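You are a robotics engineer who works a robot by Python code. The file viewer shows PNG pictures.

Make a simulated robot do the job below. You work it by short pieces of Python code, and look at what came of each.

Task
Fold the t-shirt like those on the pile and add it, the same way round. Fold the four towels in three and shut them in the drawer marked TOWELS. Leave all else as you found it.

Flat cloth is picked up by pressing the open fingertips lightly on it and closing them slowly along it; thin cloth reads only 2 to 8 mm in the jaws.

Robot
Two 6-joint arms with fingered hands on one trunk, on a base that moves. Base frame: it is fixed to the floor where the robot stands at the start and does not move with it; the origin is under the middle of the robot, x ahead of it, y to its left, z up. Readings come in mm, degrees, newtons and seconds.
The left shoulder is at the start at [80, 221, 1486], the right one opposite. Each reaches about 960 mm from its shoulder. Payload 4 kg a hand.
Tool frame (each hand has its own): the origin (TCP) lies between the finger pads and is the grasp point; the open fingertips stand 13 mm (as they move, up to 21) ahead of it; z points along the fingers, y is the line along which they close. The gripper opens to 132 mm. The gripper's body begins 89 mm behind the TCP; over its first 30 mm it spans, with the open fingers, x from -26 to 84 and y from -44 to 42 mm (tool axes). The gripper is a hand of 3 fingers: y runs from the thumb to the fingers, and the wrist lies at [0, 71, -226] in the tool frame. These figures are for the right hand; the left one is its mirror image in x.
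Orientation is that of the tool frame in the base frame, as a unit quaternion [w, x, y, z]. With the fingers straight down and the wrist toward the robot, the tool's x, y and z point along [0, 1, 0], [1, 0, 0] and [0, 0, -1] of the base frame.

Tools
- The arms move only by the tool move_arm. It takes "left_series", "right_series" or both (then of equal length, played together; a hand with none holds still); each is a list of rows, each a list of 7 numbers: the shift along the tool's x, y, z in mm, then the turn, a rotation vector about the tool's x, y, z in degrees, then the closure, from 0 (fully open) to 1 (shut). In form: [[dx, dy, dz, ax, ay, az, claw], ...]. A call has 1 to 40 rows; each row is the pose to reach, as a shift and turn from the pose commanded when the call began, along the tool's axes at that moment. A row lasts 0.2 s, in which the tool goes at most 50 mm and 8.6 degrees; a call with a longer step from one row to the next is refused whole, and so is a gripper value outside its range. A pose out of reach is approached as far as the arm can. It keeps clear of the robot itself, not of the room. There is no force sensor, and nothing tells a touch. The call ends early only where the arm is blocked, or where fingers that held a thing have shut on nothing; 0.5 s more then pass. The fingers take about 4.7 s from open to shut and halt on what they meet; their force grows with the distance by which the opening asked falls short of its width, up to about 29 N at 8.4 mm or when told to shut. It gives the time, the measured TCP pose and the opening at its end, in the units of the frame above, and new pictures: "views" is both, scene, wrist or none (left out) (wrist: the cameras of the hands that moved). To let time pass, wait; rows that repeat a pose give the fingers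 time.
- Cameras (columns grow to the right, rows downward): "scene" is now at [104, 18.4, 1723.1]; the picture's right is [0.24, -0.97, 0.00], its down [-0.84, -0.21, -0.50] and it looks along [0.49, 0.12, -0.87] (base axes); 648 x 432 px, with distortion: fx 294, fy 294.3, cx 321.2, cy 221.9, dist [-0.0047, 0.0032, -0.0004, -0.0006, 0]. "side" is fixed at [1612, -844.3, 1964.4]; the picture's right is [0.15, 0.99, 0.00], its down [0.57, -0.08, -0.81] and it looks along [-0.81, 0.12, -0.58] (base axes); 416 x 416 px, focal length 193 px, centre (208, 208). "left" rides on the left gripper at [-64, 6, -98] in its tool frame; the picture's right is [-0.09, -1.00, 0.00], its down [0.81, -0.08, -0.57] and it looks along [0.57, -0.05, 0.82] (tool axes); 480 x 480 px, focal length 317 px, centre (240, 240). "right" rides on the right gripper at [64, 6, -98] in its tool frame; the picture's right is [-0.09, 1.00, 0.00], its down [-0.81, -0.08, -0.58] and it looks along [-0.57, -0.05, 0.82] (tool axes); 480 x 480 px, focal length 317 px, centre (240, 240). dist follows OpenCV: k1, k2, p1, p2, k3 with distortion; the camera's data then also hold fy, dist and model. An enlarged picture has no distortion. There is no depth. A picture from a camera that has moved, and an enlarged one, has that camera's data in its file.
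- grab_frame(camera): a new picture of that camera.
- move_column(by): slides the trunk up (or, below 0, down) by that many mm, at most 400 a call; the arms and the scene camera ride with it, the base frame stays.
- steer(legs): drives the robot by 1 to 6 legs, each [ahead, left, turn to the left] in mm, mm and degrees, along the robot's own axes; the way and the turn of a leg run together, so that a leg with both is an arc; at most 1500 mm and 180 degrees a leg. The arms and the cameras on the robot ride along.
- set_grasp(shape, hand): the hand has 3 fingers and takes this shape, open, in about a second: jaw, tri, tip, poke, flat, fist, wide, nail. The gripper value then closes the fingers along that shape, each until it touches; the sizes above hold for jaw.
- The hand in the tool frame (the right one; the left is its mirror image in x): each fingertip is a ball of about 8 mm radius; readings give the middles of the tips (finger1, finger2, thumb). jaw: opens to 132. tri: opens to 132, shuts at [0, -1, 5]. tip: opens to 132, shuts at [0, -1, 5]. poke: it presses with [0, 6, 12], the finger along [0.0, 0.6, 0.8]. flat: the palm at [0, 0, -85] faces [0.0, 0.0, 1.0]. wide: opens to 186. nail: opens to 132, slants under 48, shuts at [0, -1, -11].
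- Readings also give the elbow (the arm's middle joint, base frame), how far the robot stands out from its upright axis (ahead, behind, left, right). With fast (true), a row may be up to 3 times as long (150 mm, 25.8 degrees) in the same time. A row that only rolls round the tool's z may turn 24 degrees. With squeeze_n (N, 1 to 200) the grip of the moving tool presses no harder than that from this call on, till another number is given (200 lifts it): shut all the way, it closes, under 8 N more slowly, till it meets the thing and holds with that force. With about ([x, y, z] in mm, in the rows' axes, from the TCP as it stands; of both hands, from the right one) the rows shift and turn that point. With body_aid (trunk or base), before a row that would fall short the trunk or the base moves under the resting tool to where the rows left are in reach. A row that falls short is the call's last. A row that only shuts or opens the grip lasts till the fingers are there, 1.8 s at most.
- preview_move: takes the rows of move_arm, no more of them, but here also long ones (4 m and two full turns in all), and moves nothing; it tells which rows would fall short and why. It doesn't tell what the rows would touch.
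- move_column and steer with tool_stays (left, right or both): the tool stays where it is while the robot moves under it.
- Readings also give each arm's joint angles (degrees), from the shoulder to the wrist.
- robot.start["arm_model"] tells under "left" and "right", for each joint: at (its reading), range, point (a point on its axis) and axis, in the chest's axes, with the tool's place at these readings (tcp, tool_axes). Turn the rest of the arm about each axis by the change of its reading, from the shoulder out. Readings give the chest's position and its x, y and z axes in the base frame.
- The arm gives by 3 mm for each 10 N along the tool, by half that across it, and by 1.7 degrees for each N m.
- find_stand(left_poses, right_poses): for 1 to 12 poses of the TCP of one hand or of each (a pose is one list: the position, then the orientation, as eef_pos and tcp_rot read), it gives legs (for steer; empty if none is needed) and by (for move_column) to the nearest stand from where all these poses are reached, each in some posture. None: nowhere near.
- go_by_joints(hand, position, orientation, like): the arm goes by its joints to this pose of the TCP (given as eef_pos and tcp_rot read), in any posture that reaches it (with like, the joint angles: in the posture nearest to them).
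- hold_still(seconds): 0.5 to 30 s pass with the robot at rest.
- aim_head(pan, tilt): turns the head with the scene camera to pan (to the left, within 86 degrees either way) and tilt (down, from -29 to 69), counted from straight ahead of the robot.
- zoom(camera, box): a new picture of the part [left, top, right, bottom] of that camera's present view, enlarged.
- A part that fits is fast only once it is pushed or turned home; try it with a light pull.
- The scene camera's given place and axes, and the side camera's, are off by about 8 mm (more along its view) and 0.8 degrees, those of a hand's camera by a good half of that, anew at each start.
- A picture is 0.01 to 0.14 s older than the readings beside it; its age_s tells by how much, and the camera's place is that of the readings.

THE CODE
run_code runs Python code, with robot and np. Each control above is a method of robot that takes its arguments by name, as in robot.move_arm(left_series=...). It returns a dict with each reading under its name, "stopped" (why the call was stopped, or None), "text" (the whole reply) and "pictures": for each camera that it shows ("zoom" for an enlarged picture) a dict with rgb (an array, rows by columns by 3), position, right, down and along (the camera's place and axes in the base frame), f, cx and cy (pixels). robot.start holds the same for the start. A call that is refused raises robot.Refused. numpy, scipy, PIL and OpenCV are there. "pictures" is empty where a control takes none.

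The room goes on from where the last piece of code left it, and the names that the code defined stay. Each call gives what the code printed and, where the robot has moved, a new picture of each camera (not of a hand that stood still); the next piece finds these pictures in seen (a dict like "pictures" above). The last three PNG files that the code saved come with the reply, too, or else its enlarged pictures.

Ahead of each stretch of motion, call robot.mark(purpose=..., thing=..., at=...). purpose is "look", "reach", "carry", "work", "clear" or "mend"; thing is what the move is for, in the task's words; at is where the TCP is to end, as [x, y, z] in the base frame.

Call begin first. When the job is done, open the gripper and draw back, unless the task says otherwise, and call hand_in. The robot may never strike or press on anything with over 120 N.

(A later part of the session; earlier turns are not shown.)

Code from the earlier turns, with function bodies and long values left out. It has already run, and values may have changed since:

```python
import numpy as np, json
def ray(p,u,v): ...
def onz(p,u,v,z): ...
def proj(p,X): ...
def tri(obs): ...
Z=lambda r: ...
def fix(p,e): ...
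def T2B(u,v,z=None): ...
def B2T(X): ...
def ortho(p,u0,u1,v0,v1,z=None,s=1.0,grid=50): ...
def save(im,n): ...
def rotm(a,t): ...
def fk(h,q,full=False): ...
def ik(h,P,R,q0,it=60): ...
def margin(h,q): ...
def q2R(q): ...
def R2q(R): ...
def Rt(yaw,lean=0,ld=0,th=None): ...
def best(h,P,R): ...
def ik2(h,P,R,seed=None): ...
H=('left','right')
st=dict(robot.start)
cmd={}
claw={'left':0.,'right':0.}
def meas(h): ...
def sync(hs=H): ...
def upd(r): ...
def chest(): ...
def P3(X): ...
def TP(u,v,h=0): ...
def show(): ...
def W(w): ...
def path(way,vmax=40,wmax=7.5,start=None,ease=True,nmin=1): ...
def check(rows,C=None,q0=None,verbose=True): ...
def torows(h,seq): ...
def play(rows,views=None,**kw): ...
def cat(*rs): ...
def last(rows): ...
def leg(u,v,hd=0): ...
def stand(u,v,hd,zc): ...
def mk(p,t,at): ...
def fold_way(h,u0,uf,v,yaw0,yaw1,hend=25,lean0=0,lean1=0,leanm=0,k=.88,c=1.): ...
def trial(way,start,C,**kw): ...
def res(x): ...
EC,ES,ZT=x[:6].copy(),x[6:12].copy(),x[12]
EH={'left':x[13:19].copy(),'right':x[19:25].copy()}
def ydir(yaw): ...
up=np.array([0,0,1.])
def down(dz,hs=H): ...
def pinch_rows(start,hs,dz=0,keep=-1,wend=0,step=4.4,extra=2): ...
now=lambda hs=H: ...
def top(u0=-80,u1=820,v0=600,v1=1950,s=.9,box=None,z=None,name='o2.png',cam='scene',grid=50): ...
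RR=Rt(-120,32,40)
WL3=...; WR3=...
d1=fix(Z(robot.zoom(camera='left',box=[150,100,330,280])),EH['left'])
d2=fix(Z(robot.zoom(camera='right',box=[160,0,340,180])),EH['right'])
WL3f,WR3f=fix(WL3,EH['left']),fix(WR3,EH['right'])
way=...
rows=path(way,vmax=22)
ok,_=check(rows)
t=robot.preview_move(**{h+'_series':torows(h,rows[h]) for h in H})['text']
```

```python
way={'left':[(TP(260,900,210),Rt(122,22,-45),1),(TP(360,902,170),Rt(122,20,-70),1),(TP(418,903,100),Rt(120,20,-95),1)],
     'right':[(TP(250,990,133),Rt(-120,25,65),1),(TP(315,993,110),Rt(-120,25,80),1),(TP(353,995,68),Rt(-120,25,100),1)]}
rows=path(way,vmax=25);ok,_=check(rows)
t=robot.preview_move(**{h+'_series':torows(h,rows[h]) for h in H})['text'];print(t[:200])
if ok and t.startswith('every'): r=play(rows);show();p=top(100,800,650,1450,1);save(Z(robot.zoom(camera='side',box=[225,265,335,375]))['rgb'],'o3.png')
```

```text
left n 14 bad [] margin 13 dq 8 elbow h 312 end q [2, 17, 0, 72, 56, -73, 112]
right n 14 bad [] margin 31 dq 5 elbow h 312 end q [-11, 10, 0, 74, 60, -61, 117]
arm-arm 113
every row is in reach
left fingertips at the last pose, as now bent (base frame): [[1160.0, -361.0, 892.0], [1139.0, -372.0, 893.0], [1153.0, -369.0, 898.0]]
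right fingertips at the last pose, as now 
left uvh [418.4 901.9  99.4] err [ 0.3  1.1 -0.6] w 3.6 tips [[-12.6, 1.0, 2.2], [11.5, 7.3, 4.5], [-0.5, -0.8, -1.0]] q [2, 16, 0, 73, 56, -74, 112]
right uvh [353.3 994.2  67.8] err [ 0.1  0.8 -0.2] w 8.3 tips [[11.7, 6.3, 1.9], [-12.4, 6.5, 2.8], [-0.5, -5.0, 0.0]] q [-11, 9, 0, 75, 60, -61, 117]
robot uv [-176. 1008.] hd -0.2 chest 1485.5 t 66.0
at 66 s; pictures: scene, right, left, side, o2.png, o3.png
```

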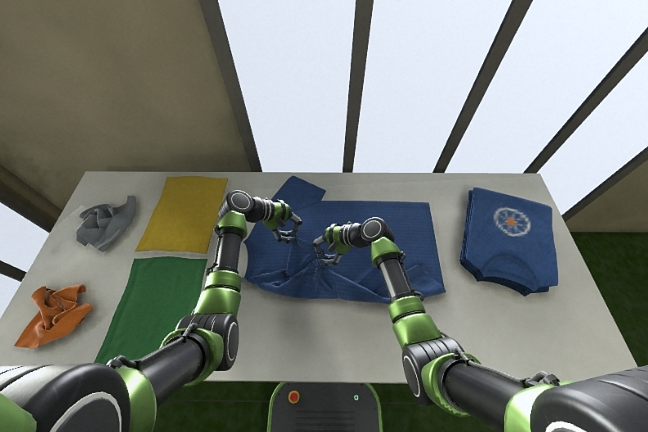

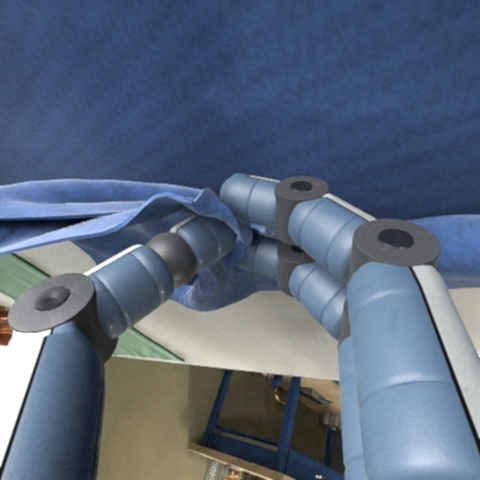

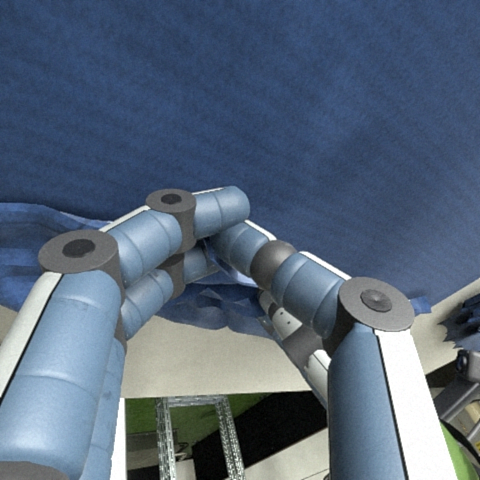

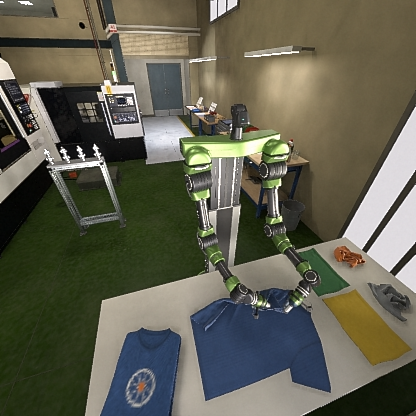

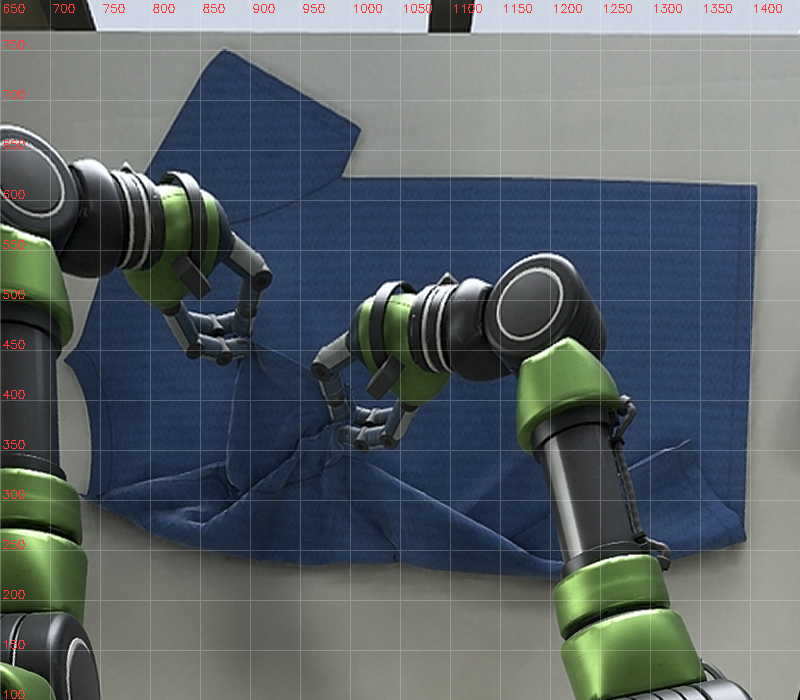

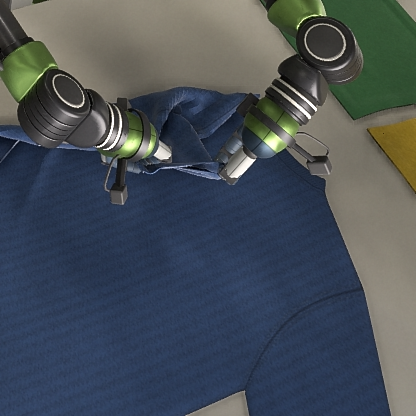

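```python
mk('mend','t-shirt',TP(15,875,28))
way={'left':[(TP(360,900,168),Rt(122,20,-70),1),(TP(285,895,205),Rt(122,20,-45),1)],
     'right':[(TP(315,991,108),Rt(-120,25,80),1),(TP(270,986,130),Rt(-120,25,65),1)]}
rows=path(way,vmax=30);ok,_=check(rows)
r=play(rows)
r=upd(robot.steer(legs=[leg(-272,1020)]));sync();show()
way={'left':[(TP(110,890,165),Rt(128,15,-45),1),(TP(45,882,95),Rt(135,12,-60),1),(TP(14,878,40),Rt(140,10,-70),1)],
     'right':[(TP(135,984,105),Rt(-120,22,65),1),(TP(102,980,66),Rt(-120,20,75),1),(TP(88,976,36),Rt(-120,20,85),1)]}
rows=path(way,vmax=25);ok,_=check(rows)
t=robot.preview_move(**{h+'_series':torows(h,rows[h]) for h in H})['text'];print(t[:300])
if ok and t.startswith('every'): r=play(rows);show();p=top(-50,800,650,1450,1);save(Z(robot.zoom(camera='side',box=[215,245,335,365]))['rgb'],'o3.png')
```

```text
left n 8 bad [] margin 24 dq 9 elbow h 312 end q [1, -13, 0, 123, 48, -73, 121]
right n 8 bad [] margin 41 dq 6 elbow h 311 end q [-19, -11, 0, 106, 52, -51, 123]
arm-arm 115
left uvh [189.6 905.7 203.5] err [0. 0. 0.] w 3.6 tips [[-12.6, 1.0, 2.2], [11.5, 7.3, 4.5], [-0.5, -0.8, -1.0]] q [1, -13, 0, 123, 48, -73, 120]
right uvh [174.3 997.  129.6] err [0. 0. 0.] w 8.3 tips [[11.7, 6.3, 1.9], [-11.8, 5.4, 2.9], [-0.5, -5.0, 0.0]] q [-19, -12, 0, 106, 52, -51, 122]
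robot uv [-273. 1021.] hd 0.2 chest 1485.5 t 70.9
left n 12 bad [] margin 20 dq 4 elbow h 315 end q [1, -36, 0, 113, 46, -49, 119]
right n 12 bad [] margin 40 dq 2 elbow h 313 end q [-29, -15, 0, 96, 52, -41, 125]
arm-arm 110
every row is in reach
left fingertips at the last pose, as now bent (base frame): [[753.0, -396.0, 835.0], [736.0, -414.0, 834.0], [749.0, -407.0, 839.0]]
right fingertips at the last pose, as now bent (base frame): [[845.0, -500.0, 829.0], [823.0, -492.0, 831.0], [838.0, -487.0, 836.0]]
left uvh [ 13.3 878.6  40.3] err [-0.6 -0.7  0.3] w 3.2 tips [[-12.6, 1.0, 2.2], [11.5, 7.3, 4.5], [-0.5, -0.8, -1.0]] q [1, -36, 0, 114, 46, -49, 118]
right uvh [ 85.4 975.5  36.2] err [-2.6  0.1  0.2] w 7.9 tips [[11.7, 6.3, 1.9], [-12.3, 7.3, 2.3], [-0.5, -5.0, 0.0]] q [-29, -16, 0, 97, 52, -41, 124]
robot uv [-273. 1021.] hd 0.2 chest 1485.5 t 73.9
at 74 s; pictures: scene, right, left, side, o2.png, o3.png
```

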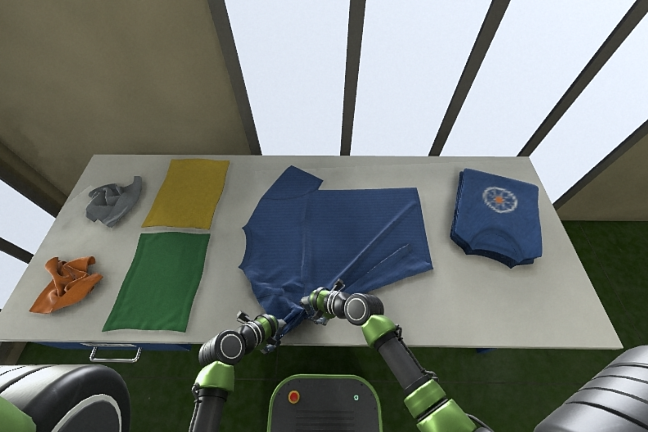

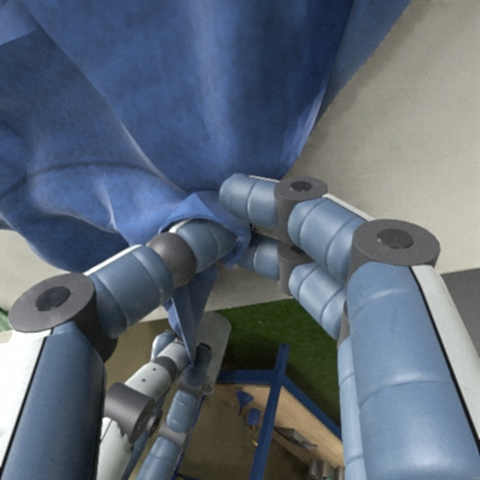

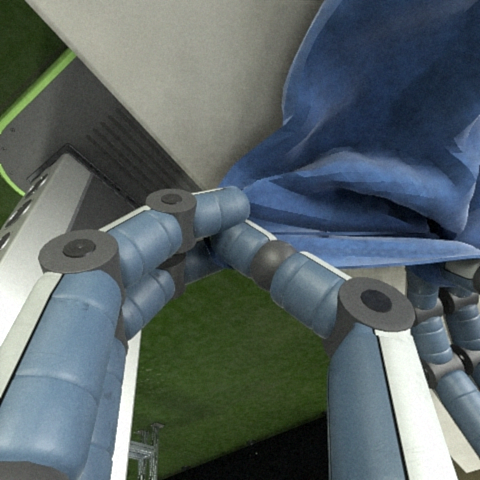

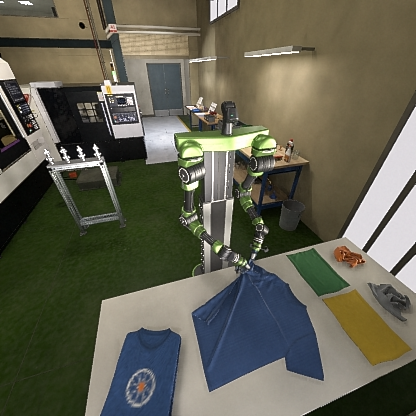

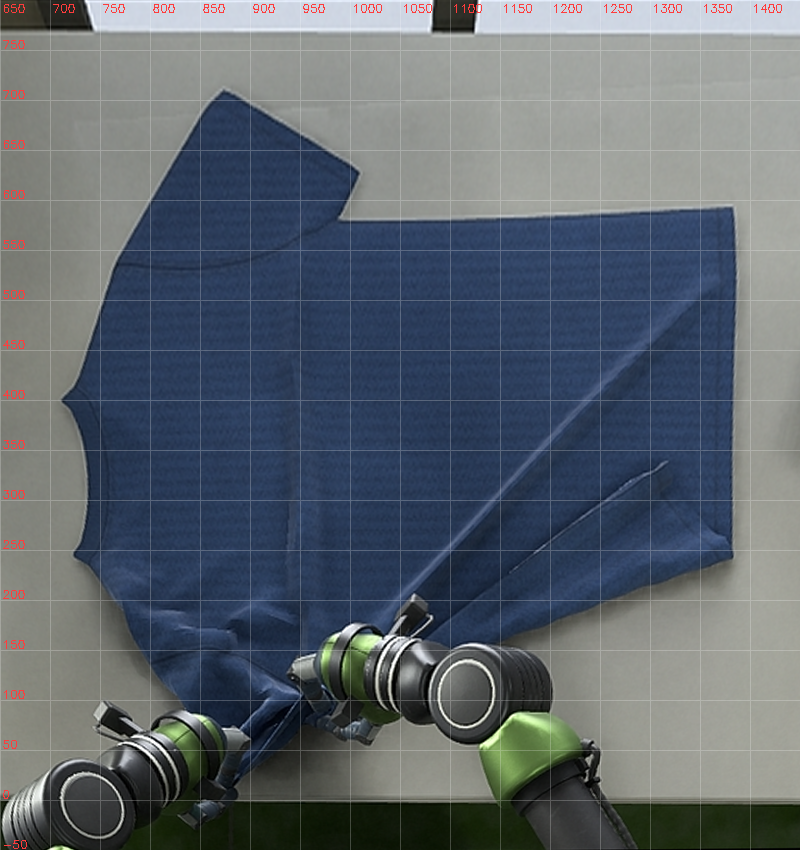

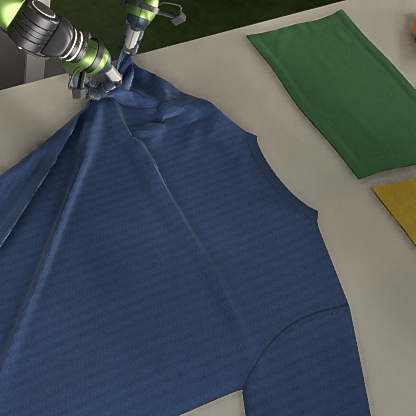

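```python
e1=fix(Z(robot.zoom(camera='scene',box=[370,215,450,290])),EC);e2=fix(Z(robot.zoom(camera='side',box=[180,290,240,350])),ES)
save(np.concatenate([ortho(e1,220,400,1230,1410,z=ZT+8,s=3,grid=20),ortho(e2,220,400,1230,1410,z=ZT+8,s=3,grid=20)],1),'o1.png')
r1=path({'left':[(TP(12,878,38),Rt(140,10,-70),1)],'right':[(TP(88,980,36),Rt(-120,20,85),W(34))]},ease=False,nmin=6)
r2=path({'left':[(TP(-5,876,36),Rt(145,6,-70),1),(TP(-25,874,34),Rt(150,0),1),(TP(-25,874,34),Rt(150,0),1)],
 'right':[(TP(80,1000,80),Rt(-122,18,85),W(34)),(TP(200,1170,110),Rt(-135,8,85),W(28)),(TP(310,1318,75),Rt(-144,0),W(26))]},start=last(r1))
rows=cat(r1,r2);ok,_=check(rows)
t=robot.preview_move(**{h+'_series':torows(h,rows[h]) for h in H})['text'];print(t[:300])
if ok and t.startswith('every'): r=play(rows,views='wrist');show();WR4=fix(r['pictures']['right'],EH['right']);p=top(-80,800,650,1450,1)
```

```text
left n 21 bad [] margin 8 dq 9 elbow h 361 end q [-20, -40, 0, 116, 10, -37, 164]
right n 21 bad [] margin 35 dq 7 elbow h 312 end q [15, 12, 0, 79, 33, -67, 123]
arm-arm 123
every row is in reach
left fingertips at the last pose, as now bent (base frame): [[712.0, -397.0, 830.0], [698.0, -418.0, 828.0], [710.0, -409.0, 833.0]]
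right fingertips at the last pose, as now bent (base frame): [[1112.0, -809.0, 872.0], [1094.0, -792.0, 871.0], [1111.0, -792.0, 874.0]]
left uvh [-25.9 874.   34.4] err [-0.9 -0.2  0.4] w 3.2 tips [[-12.6, 1.0, 2.2], [11.5, 7.3, 4.5], [-0.5, -0.8, -1.0]] q [-21, -40, 0, 117, 10, -37, 166]
right uvh [ 308.4 1318.1   75.6] err [-1.6 -0.4  0.6] w 27.0 tips [[12.1, 21.0, 5.3], [-12.2, 20.3, 5.2], [0.0, -23.0, 4.8]] q [15, 11, 0, 80, 33, -68, 122]
robot uv [-273. 1021.] hd 0.2 chest 1485.5 t 79.7
at 80 s; pictures: scene, right, left, side, o1.png, o2.png
```

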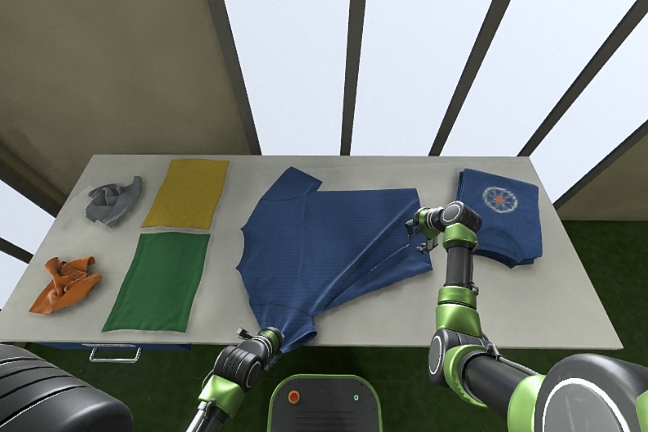

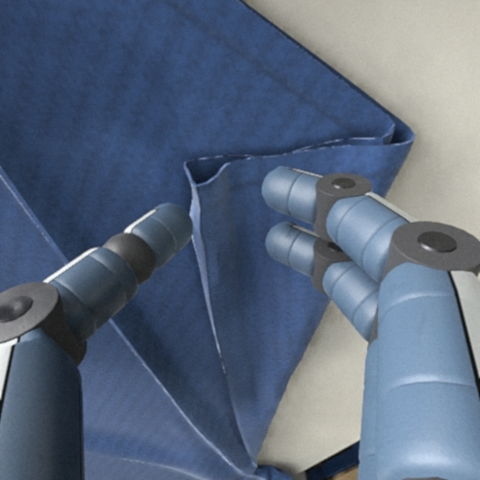

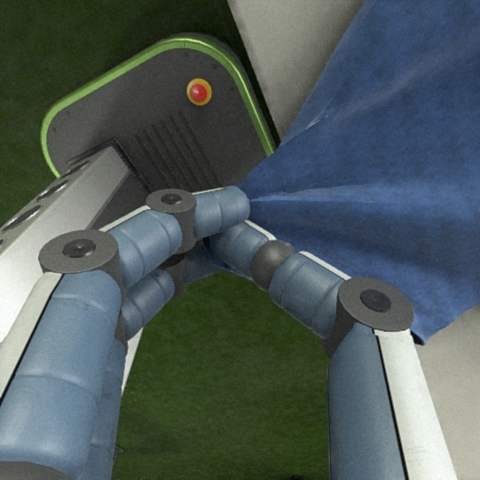

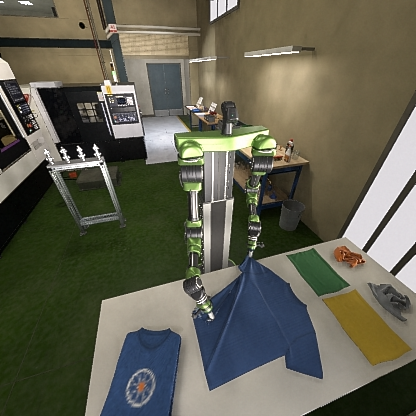

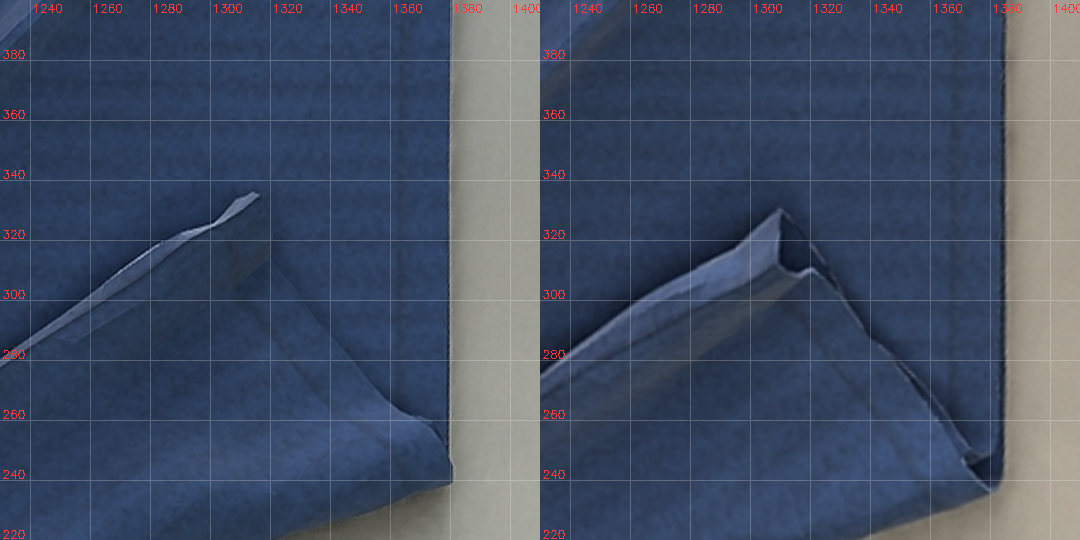

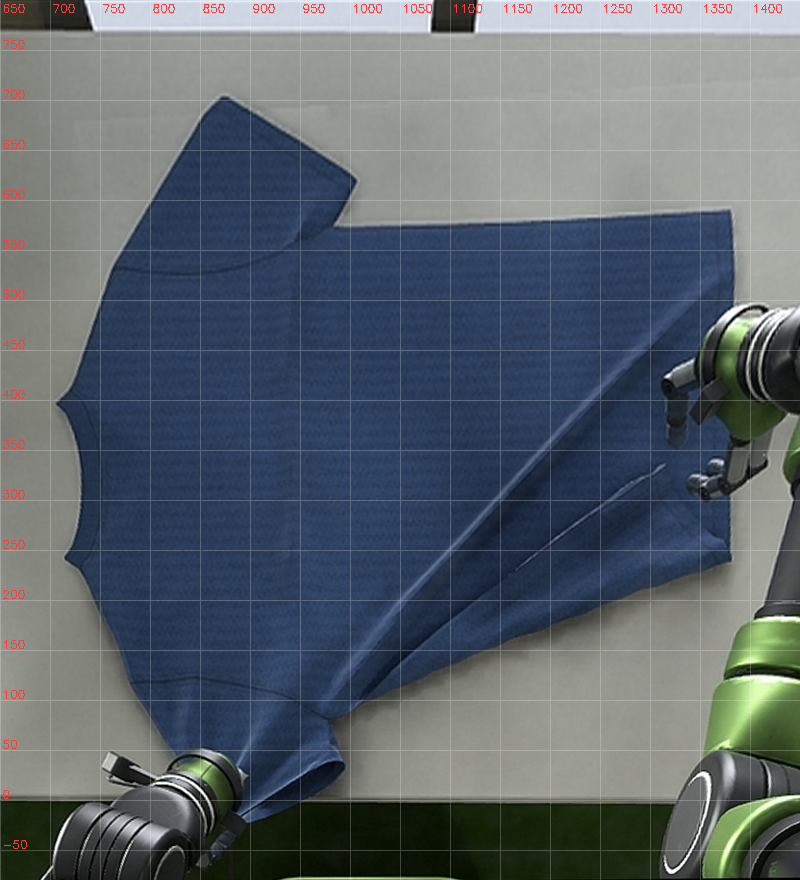

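```python
print(P3(onz(WR4,184,162,ZT+10)))
mk('mend','t-shirt hem',TP(115,1385,30))
rows=path({'right':[(TP(307,1309,45),Rt(-144),W(27)),(TP(307,1309,20.5),Rt(-144),W(27))]},vmax=20)
rows=cat(rows,pinch_rows(last(rows),['right'],keep=0))
r=play(rows);show()
rows=path({'right':[(TP(290,1320,60),Rt(-146),1),(TP(225,1355,98),Rt(-155),1),(TP(160,1375,80),Rt(-162,8),1),(TP(120,1384,34),Rt(-166,15),1)]},vmax=25);ok,_=check(rows)
t=robot.preview_move(right_series=torows('right',rows['right']))['text'];print(t[:100])
if ok and t.startswith('every') and st['right_gripper_width']>4: r=play(rows);show();p=top(-80,800,650,1450,1)
```

```text
[ 332.19  1304.019   10.   ]
left uvh [-25.8 874.   34.3] err [-0.8 -0.2  0.3] w 3.2 tips [[-12.6, 1.0, 2.2], [11.5, 7.3, 4.5], [-0.5, -0.8, -1.0]] q [-21, -40, 0, 117, 10, -37, 166]
right uvh [ 306.1 1309.5   21. ] err [-0.8 -0.6  0.5] w 9.0 tips [[12.0, 7.3, 2.6], [-11.4, 8.2, 2.7], [0.1, -5.8, 0.0]] q [14, 12, 0, 70, 35, -59, 118]
robot uv [-273. 1021.] hd 0.2 chest 1485.5 t 83.6
right n 13 bad [] margin 41 dq 7 elbow h 312 end q [41, -19, 0, 101, 52, -54, 103]
every row is in reach
right fingertips at the last pose, as now bent (base frame): [[929.0, -904.0, 
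left uvh [-26.5 873.9  34.5] err [-1.5 -0.2  0.5] w 3.2 tips [[-12.6, 1.0, 2.2], [11.5, 7.3, 4.5], [-0.5, -0.8, -1.0]] q [-21, -40, 0, 117, 10, -37, 166]
right uvh [ 117.9 1384.2   35.5] err [-2.  -0.5  1.5] w 8.6 tips [[12.0, 7.3, 2.6], [-11.9, 7.3, 2.4], [0.3, -5.0, -0.8]] q [41, -20, 0, 102, 52, -54, 102]
robot uv [-273. 1021.] hd 0.2 chest 1485.5 t 86.8
at 87 s; pictures: scene, right, side, o2.png
```

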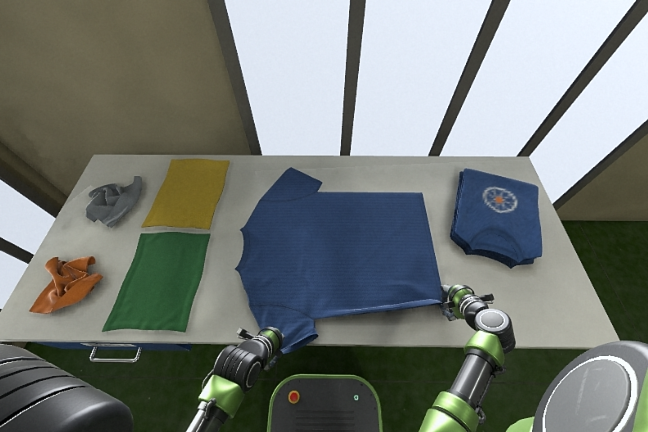

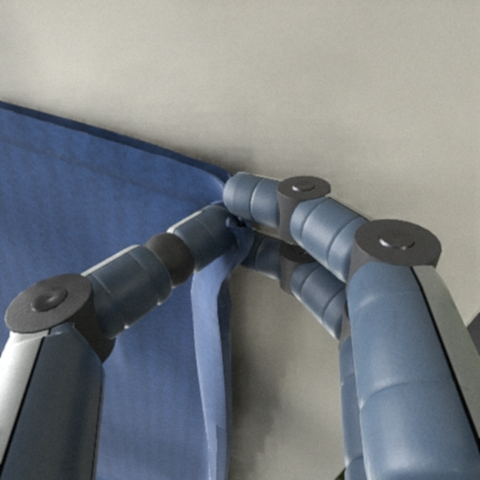

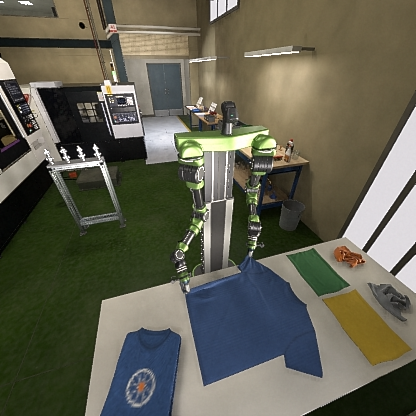

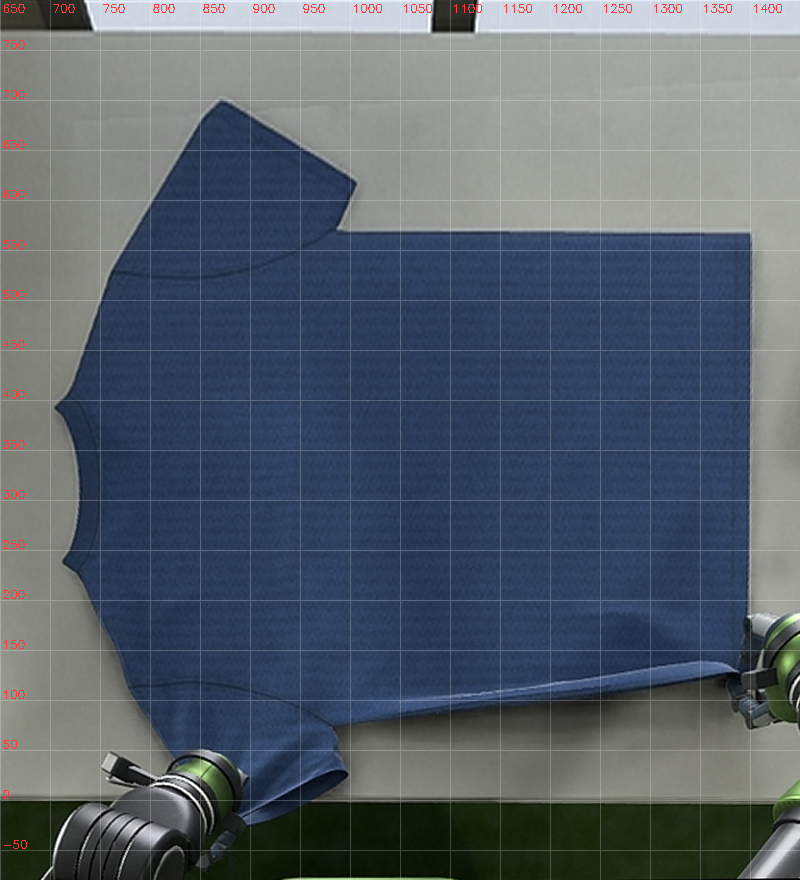

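```python
mk('work','t-shirt',TP(378,874,40))
way={'left':[(TP(15,874,112),Rt(142,0),1),(TP(95,874,178),Rt(138,2),1),(TP(183,874,198),Rt(136,2),1),(TP(280,874,165),Rt(138,-2),1),(TP(345,874,102),Rt(140,-6),1),(TP(376,874,42),Rt(140,-10),1)],
 'right':[(TP(135,1384,56),Rt(-164,10),1),(TP(160,1384,70),Rt(-165,6),1),(TP(187,1384,75),Rt(-167,0),1),(TP(220,1384,67),Rt(-169,-6),1),(TP(240,1384,52),Rt(-171,-12),1),(TP(251,1384,31),Rt(-172,-18),1)]}
rows=path(way,vmax=30);ok,_=check(rows)
t=robot.preview_move(**{h+'_series':torows(h,rows[h]) for h in H})['text'];print(t[:100])
if ok and t.startswith('every'): r=play(rows);show();p=top(50,750,650,1450,1);save(Z(robot.zoom(camera='side',box=[235,255,325,345]))['rgb'],'o3.png')
```

```text
left n 21 bad [] margin 10 dq 11 elbow h 312 end q [-3, 32, 0, 44, 29, -56, 133]
right n 21 bad [] margin 21 dq 5 elbow h 312 end q [19, 15, 0, 70, 13, -66, 151]
arm-arm 388
every row is in reach
left fingertips at the last pose, as now bent (base frame): [[1109.0, -336.0, 
left uvh [375.  874.9  43.2] err [-0.9 -1.1  1.2] w 3.2 tips [[-12.6, 1.0, 2.2], [11.5, 7.3, 4.5], [-0.5, -0.8, -1.0]] q [-3, 30, 0, 48, 28, -58, 134]
right uvh [ 249.6 1384.3   32.4] err [-1.3 -0.5  1.4] w 8.6 tips [[12.0, 7.3, 2.6], [-11.9, 7.3, 2.4], [0.3, -5.0, -0.8]] q [19, 14, 0, 72, 13, -67, 151]
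robot uv [-273. 1021.] hd 0.2 chest 1485.5 t 92.3
at 92 s; pictures: scene, right, left, side, o2.png, o3.png
```

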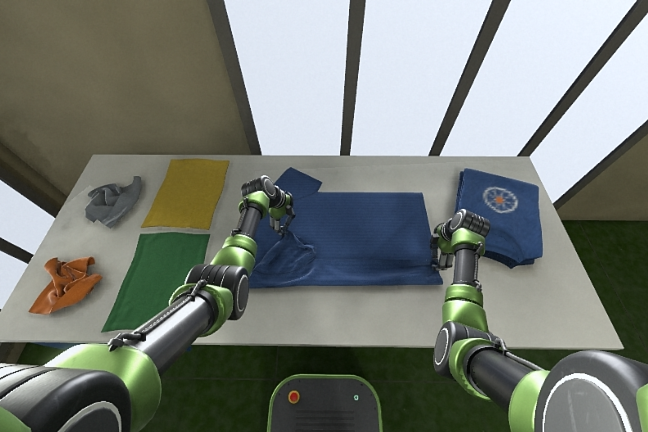

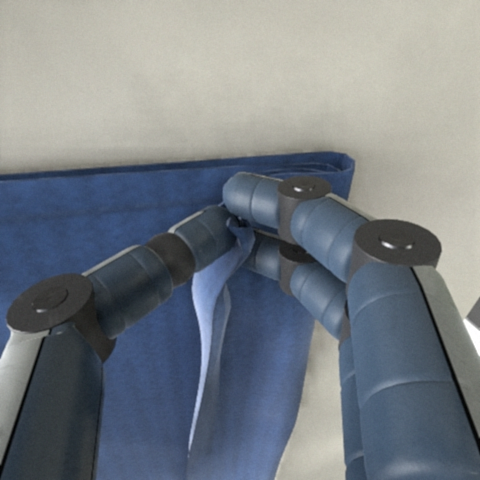

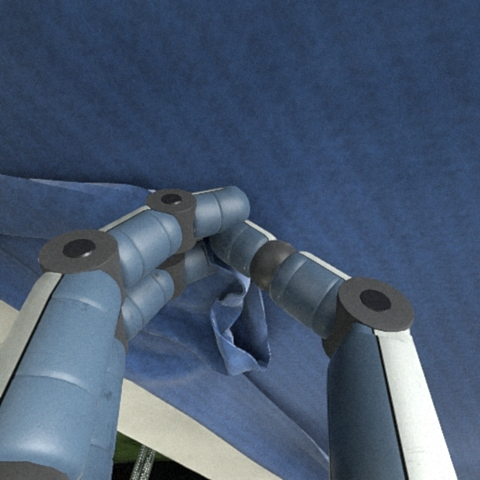

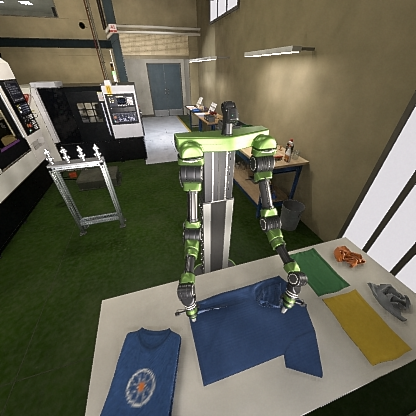

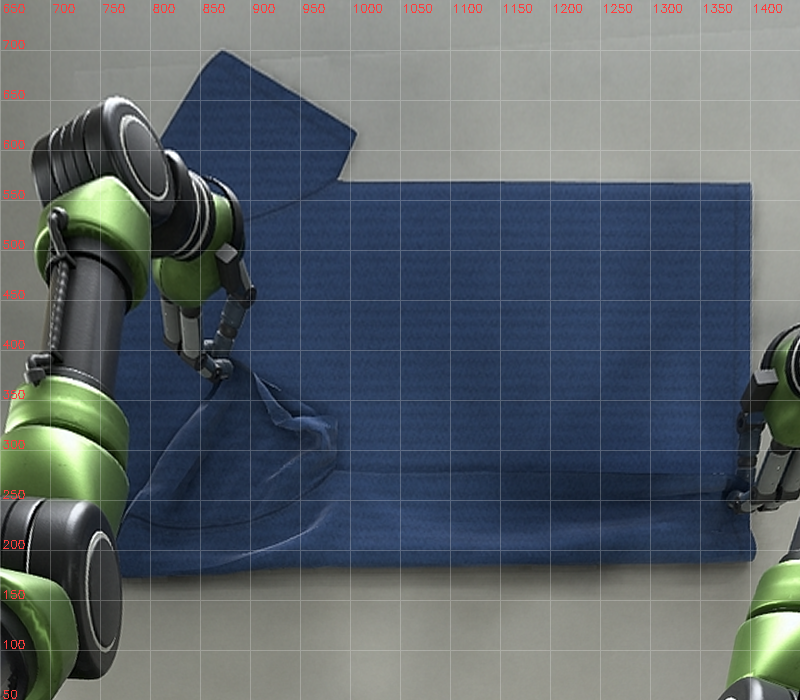

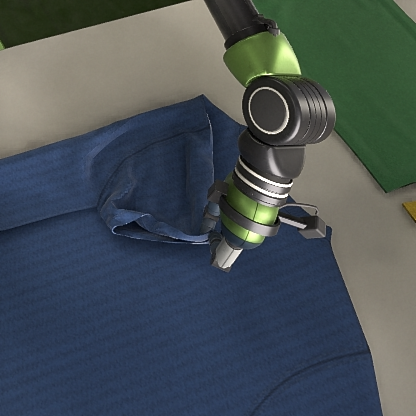

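```python
r0=path({'left':[(TP(394,872,30),Rt(140,-6),1)],'right':[(TP(252,1384,30),Rt(-172,-18),1)]},vmax=12)
play(r0)
mk('clear','t-shirt',TP(430,874,110))
r1=path({'left':[(TP(398,872,31),Rt(140,-6),W(24))],'right':[(TP(259,1384,32),Rt(-172,-18),W(26))]},ease=False,nmin=5)
r2=path({'left':[(TP(412,876,48),Rt(142,0),W(28)),(TP(440,880,115),Rt(148,6),W(28))],
         'right':[(TP(280,1384,44),Rt(-170,-10),W(28)),(TP(340,1380,110),Rt(-165,0),W(28))]},vmax=25,start=last(r1))
rows=cat(r1,r2);ok,_=check(rows)
if ok: r=play(rows);show();p=top(50,750,650,1450,1);save(Z(robot.zoom(camera='side',box=[180,255,340,415]))['rgb'],'o3.png')
```

```text
left n 12 bad [] margin 29 dq 6 elbow h 372 end q [-4, 27, 0, 63, 23, -50, 143]
right n 12 bad [] margin 21 dq 3 elbow h 333 end q [19, 16, 0, 80, 24, -63, 142]
arm-arm 442
left uvh [439.4 880.7 116.1] err [-0.4 -0.8  1.1] w 27.4 tips [[-10.8, 21.7, 4.3], [12.5, 21.7, 5.2], [0.1, -22.6, 4.0]] q [-4, 26, 0, 64, 22, -50, 143]
right uvh [ 338.9 1380.8  111. ] err [-1.  -0.9  1. ] w 27.4 tips [[12.0, 21.9, 4.8], [-12.1, 22.7, 5.4], [-0.4, -22.8, 3.1]] q [19, 16, 0, 81, 24, -64, 142]
robot uv [-273. 1021.] hd 0.2 chest 1485.5 t 96.4
at 96 s; pictures: scene, right, left, side, o2.png, o3.png
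```

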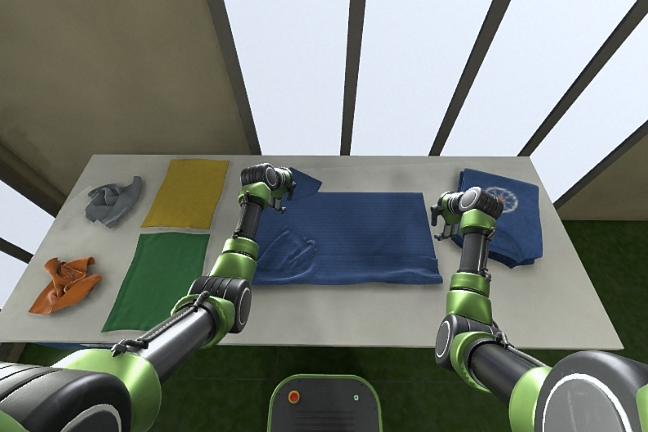

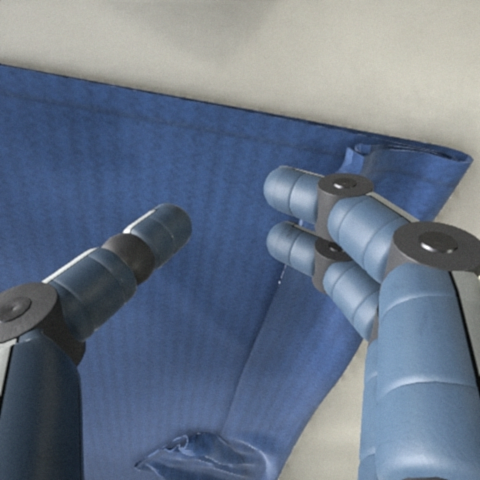

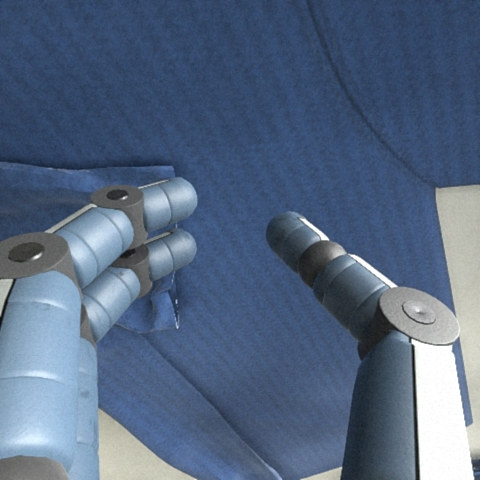

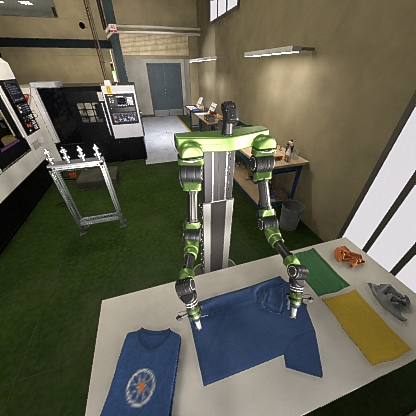

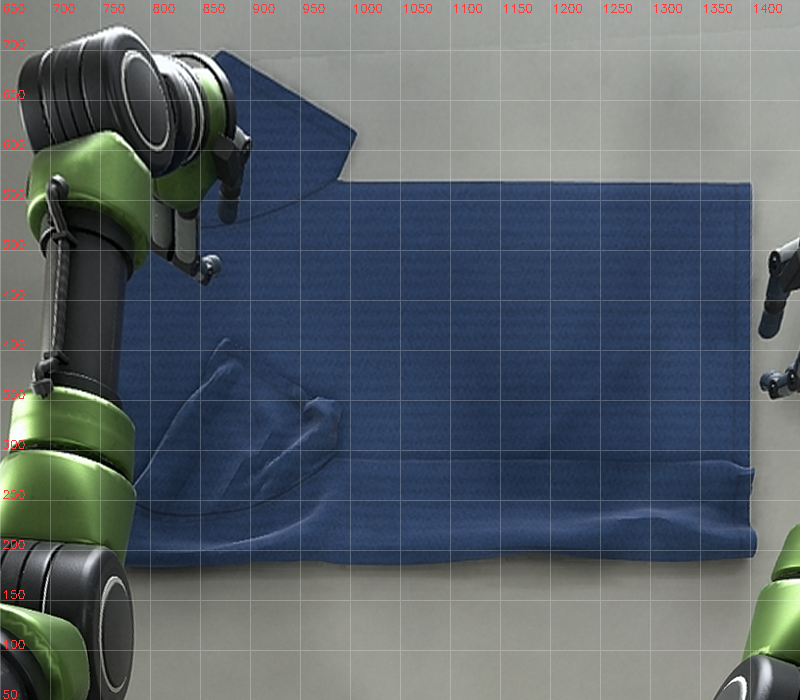

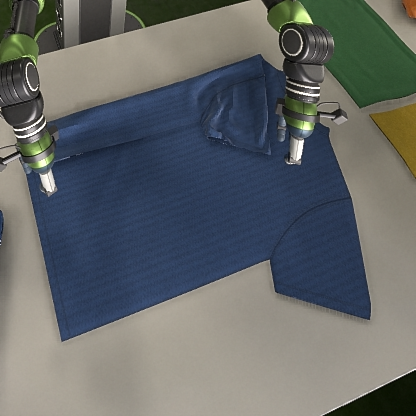

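```python
yl,yr=152,-170
w0=26;hd=(w0+17)/2
Tt=TP(699,871);cuff=(TP(617,1005)-Tt);cuff/=np.linalg.norm(cuff)
thL=Tt+cuff*22+ydir(yl)*3; PL=thL+ydir(yl)*hd
thR=TP(565,1383); PR=thR+ydir(yr)*hd
print(P3(PL),P3(PR))
def farway(sL,sR):
    return {'left':[(TP(640,882,105),Rt(150,8),1),(TP(560,882,168),Rt(148,15),1),(TP(457,882,188),Rt(146,22),1),(TP(365,882,158),Rt(144,28),1),(TP(300,882,100),Rt(142,34),1),(TP(272,882,45),Rt(140,40),1)],
    'right':[(TP(520,1380,48),Rt(-168,8),1),(TP(490,1380,66),Rt(-166,15),1),(TP(460,1380,73),Rt(-164,22),1),(TP(428,1380,66),Rt(-162,28),1),(TP(405,1380,52),Rt(-160,34),1),(TP(394,1380,34),Rt(-160,40),1)]}
for d0,zc_,vv in [(100,1340,1070),(120,1300,1070)]:
    print(d0,zc_)
    trial(farway(0,0),{'left':(PL+up*16,Rt(yl),1),'right':(PR+up*16,Rt(yr),1)},stand(-d0,vv,0,zc_))
```

```text
[665.885 878.263   0.   ] [ 543.827 1386.733    0.   ]
100 1340
 start left [  0.  43.   0.  44.  23. -53. 144.] 0 elbow [ 360.  222. -248.]
 start right [ 12.  20.   0.  83.  15. -66. 156.] 0 elbow [ 236. -256. -339.]
left n 16 bad [] margin 5 dq 17 elbow h 166 end q [7, -44, 0, 130, 68, -34, 81]
right n 16 bad [] margin 16 dq 9 elbow h 166 end q [27, -21, 0, 115, 69, -43, 96]
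arm-arm 385
120 1300
 start left [  0.  47.   0.  43.  22. -56. 145.] 0 elbow [ 378.  222. -226.]
 start right [ 12.  24.   0.  83.  15. -70. 158.] 0 elbow [ 260. -260. -327.]
left n 16 bad [] margin 2 dq 14 elbow h 127 end q [6, -41, 0, 135, 57, -37, 95]
right n 16 bad [] margin 14 dq 8 elbow h 126 end q [25, -18, 0, 119, 60, -44, 107]
arm-arm 401
at 96 s; pictures: none, as the robot has not moved
```

```python
mk('reach','t-shirt',PL+up*16)
r=upd(robot.steer(legs=[leg(-100,1065)]));sync()
r=upd(robot.move_column(by=-145,tool_stays='both'));sync();show()
rows=path({'left':[(PL+up*60,Rt(yl),W(w0)),(PL+up*24,Rt(yl),W(w0))],'right':[(PR+up*60,Rt(yr),W(w0)),(PR+up*24,Rt(yr),W(w0))]},vmax=30);ok,_=check(rows)
t=robot.preview_move(**{h+'_series':torows(h,rows[h]) for h in H})['text'];print(t[:100])
if ok and t.startswith('every'): r=play(rows,views='wrist');show()
```

```text
left uvh [613.2 928.9 116.9] err [0. 0. 0.] w 27.4 tips [[-10.8, 21.7, 4.3], [12.5, 21.7, 5.2], [0.1, -22.6, 4.0]] q [-4, 29, 0, 85, 18, -72, 152]
right uvh [ 509.7 1428.6  111.8] err [0. 0. 0.] w 27.4 tips [[12.0, 21.9, 4.8], [-12.1, 22.7, 5.4], [-0.4, -22.8, 3.1]] q [19, 20, 0, 99, 21, -85, 151]
robot uv [-101. 1067.] hd -0.2 chest 1340.1 t 101.3
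left n 7 bad [] margin 20 dq 8 elbow h 240 end q [0, 42, 0, 49, 22, -55, 145]
right n 7 bad [] margin 15 dq 3 elbow h 203 end q [13, 20, 0, 84, 16, -67, 156]
arm-arm 442
every row is in reach
left fingertips at the last pose, as now bent (base frame): [[1376.0, -288.0, 
left uvh [666.2 878.4  23.9] err [ 0.3 -0.  -0.1] w 25.6 tips [[-12.0, 20.6, 4.9], [12.3, 21.0, 4.8], [-0.2, -21.9, 4.5]] q [0, 41, 0, 50, 21, -56, 146]
right uvh [ 544.1 1386.4   23.7] err [ 0.2  0.4 -0.3] w 25.6 tips [[11.0, 21.1, 4.5], [-12.5, 21.0, 5.2], [-0.5, -22.4, 4.0]] q [13, 20, 0, 85, 16, -68, 156]
robot uv [-101. 1067.] hd -0.2 chest 1340.0 t 103.3
at 103 s; pictures: scene, right, left, side
```

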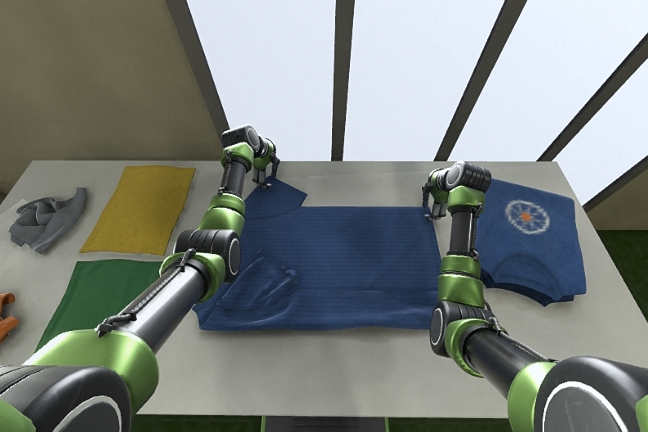

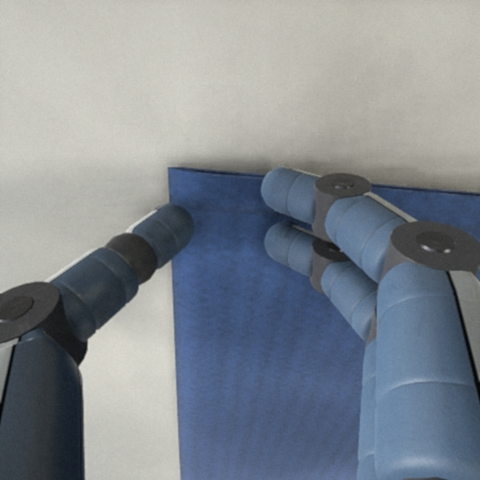

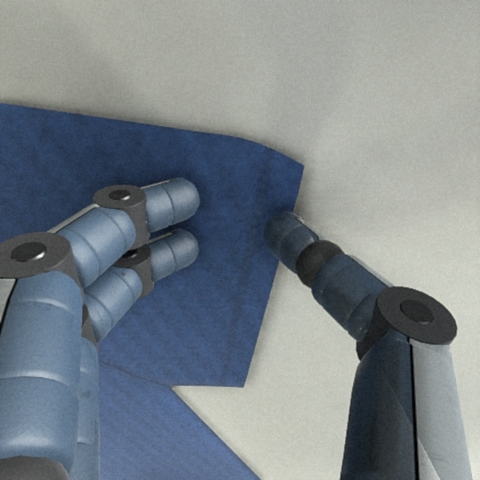

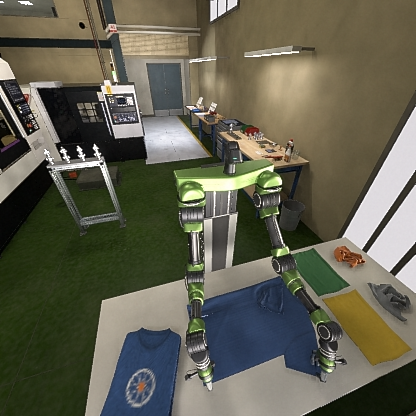

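```python
mk('work','t-shirt',TP(272,882,45))
r1={h:[(cmd[h][0]-up*d,cmd[h][1],claw[h]) for d in (5,8)] for h in H}
r=play(cat(r1,pinch_rows(last(r1),H,keep=1)));show()
fw=farway(0,0)
rows=path({h:fw[h][:3] for h in H},vmax=28);ok,_=check(rows)
if ok and min(st[h+'_gripper_width'] for h in H)>3: r=play(rows);show();p=top(100,750,650,1450,1);save(Z(robot.zoom(camera='side',box=[180,255,340,415]))['rgb'],'o3.png')
```

```text
left uvh [656.3 873.3  16.1] err [ 0.1 -0.1  0.1] w 10.4 tips [[-11.6, 6.3, 1.8], [12.9, 6.7, 2.0], [0.5, -3.0, -1.8]] q [1, 39, 0, 53, 21, -57, 145]
right uvh [ 533.5 1388.1   16.6] err [0.4 0.6 0.6] w 9.7 tips [[11.9, 5.9, 1.7], [-12.3, 6.7, 2.3], [-0.2, -3.5, -1.6]] q [13, 18, 0, 86, 16, -67, 155]
robot uv [-101. 1067.] hd -0.2 chest 1340.0 t 105.7
left n 13 bad [] margin 17 dq 8 elbow h 170 end q [1, 3, 0, 130, 22, -77, 147]
right n 13 bad [] margin 17 dq 4 elbow h 166 end q [19, -3, 0, 115, 31, -58, 140]
arm-arm 442
left uvh [457.  882.  187.5] err [ 0.  -0.  -0.5] w 10.1 tips [[-11.6, 6.3, 1.8], [12.9, 6.7, 2.0], [0.0, -2.8, -1.8]] q [1, 3, 0, 130, 22, -78, 147]
right uvh [ 460.6 1379.6   72.6] err [ 0.6  0.5 -0.4] w 8.6 tips [[11.9, 5.9, 1.7], [-11.7, 5.8, 3.7], [-0.2, -3.5, -1.6]] q [18, -3, 0, 115, 31, -58, 140]
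robot uv [-101. 1067.] hd -0.2 chest 1340.0 t 108.9
at 109 s; pictures: scene, right, left, side, o2.png, o3.png
```

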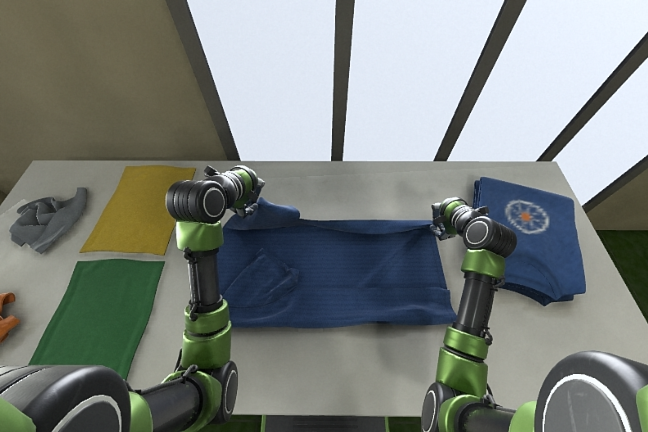

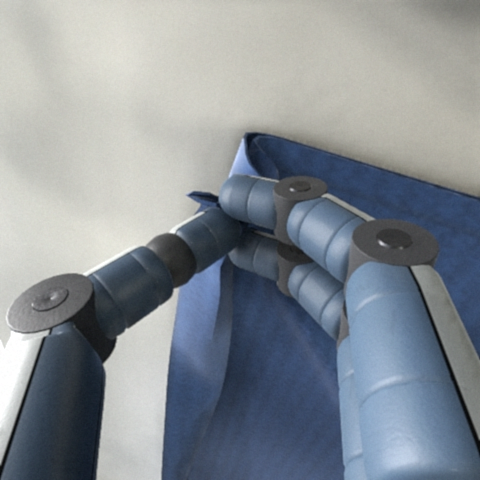

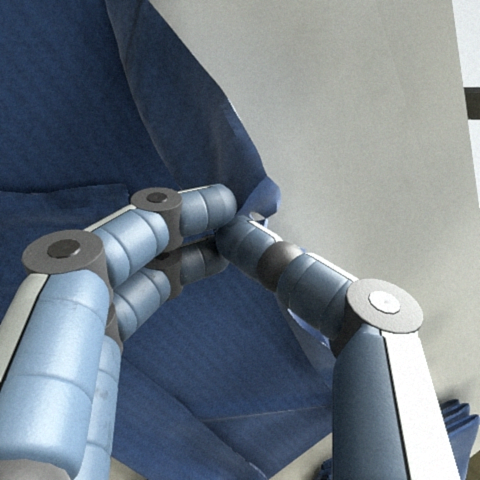

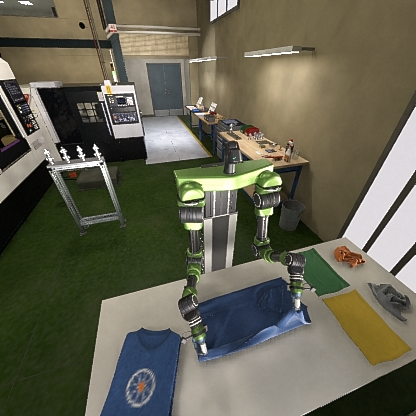

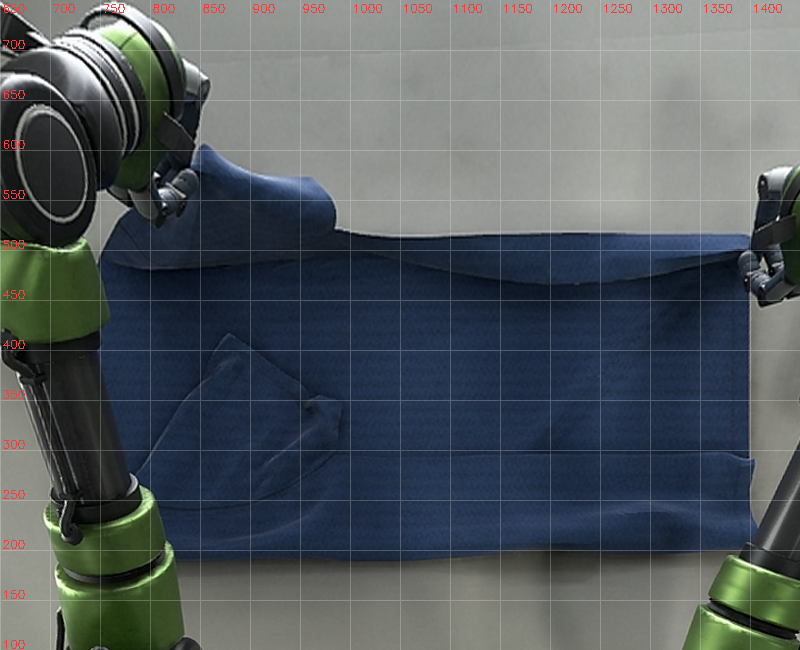

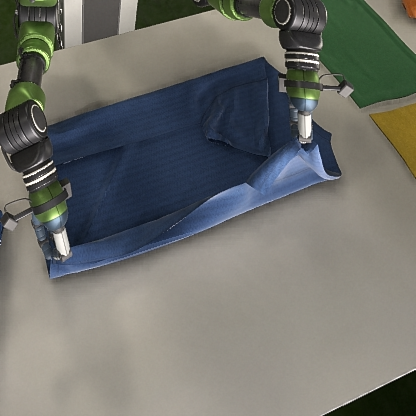

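```python
way={'left':[(TP(370,882,160),Rt(144,30),1),(TP(312,882,100),Rt(142,38),1),(TP(290,882,55),Rt(140,44),1)],
    'right':[(TP(432,1380,66),Rt(-162,30),1),(TP(412,1380,54),Rt(-160,38),1),(TP(402,1380,40),Rt(-160,44),1)]}
rows=path(way,vmax=28);ok,_=check(rows)
t=robot.preview_move(**{h+'_series':torows(h,rows[h]) for h in H})['text'];print(t[:300])
if ok and t.startswith('every'): r=play(rows);show();p=top(100,750,650,1450,1);save(Z(robot.zoom(camera='side',box=[180,255,340,415]))['rgb'],'o3.png')
```

```text
left n 11 bad [] margin 6 dq 15 elbow h 167 end q [5, -43, 0, 129, 73, -30, 75]
right n 11 bad [] margin 29 dq 8 elbow h 166 end q [28, -21, 0, 113, 76, -42, 88]
arm-arm 389
every row is in reach
left fingertips at the last pose, as now bent (base frame): [[1023.0, -353.0, 852.0], [1015.0, -373.0, 841.0], [1023.0, -369.0, 855.0]]
right fingertips at the last pose, as now bent (base frame): [[1212.0, -855.0, 835.0], [1203.0, -834.0, 828.0], [1211.0, -840.0, 841.0]]
left uvh [288.7 880.7  55. ] err [-1.4  1.1 -0. ] w 9.7 tips [[-11.6, 6.3, 1.8], [12.9, 6.7, 2.0], [0.0, -2.8, -1.8]] q [5, -43, 0, 129, 74, -31, 75]
right uvh [ 401.8 1379.1   40.2] err [-0.3  0.8  0.2] w 8.3 tips [[12.2, 5.5, 2.4], [-11.7, 5.8, 3.7], [-0.2, -3.5, -1.6]] q [28, -21, 0, 114, 76, -43, 88]
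robot uv [-101. 1067.] hd -0.2 chest 1340.0 t 112.7
at 113 s; pictures: scene, right, left, side, o2.png, o3.png
```

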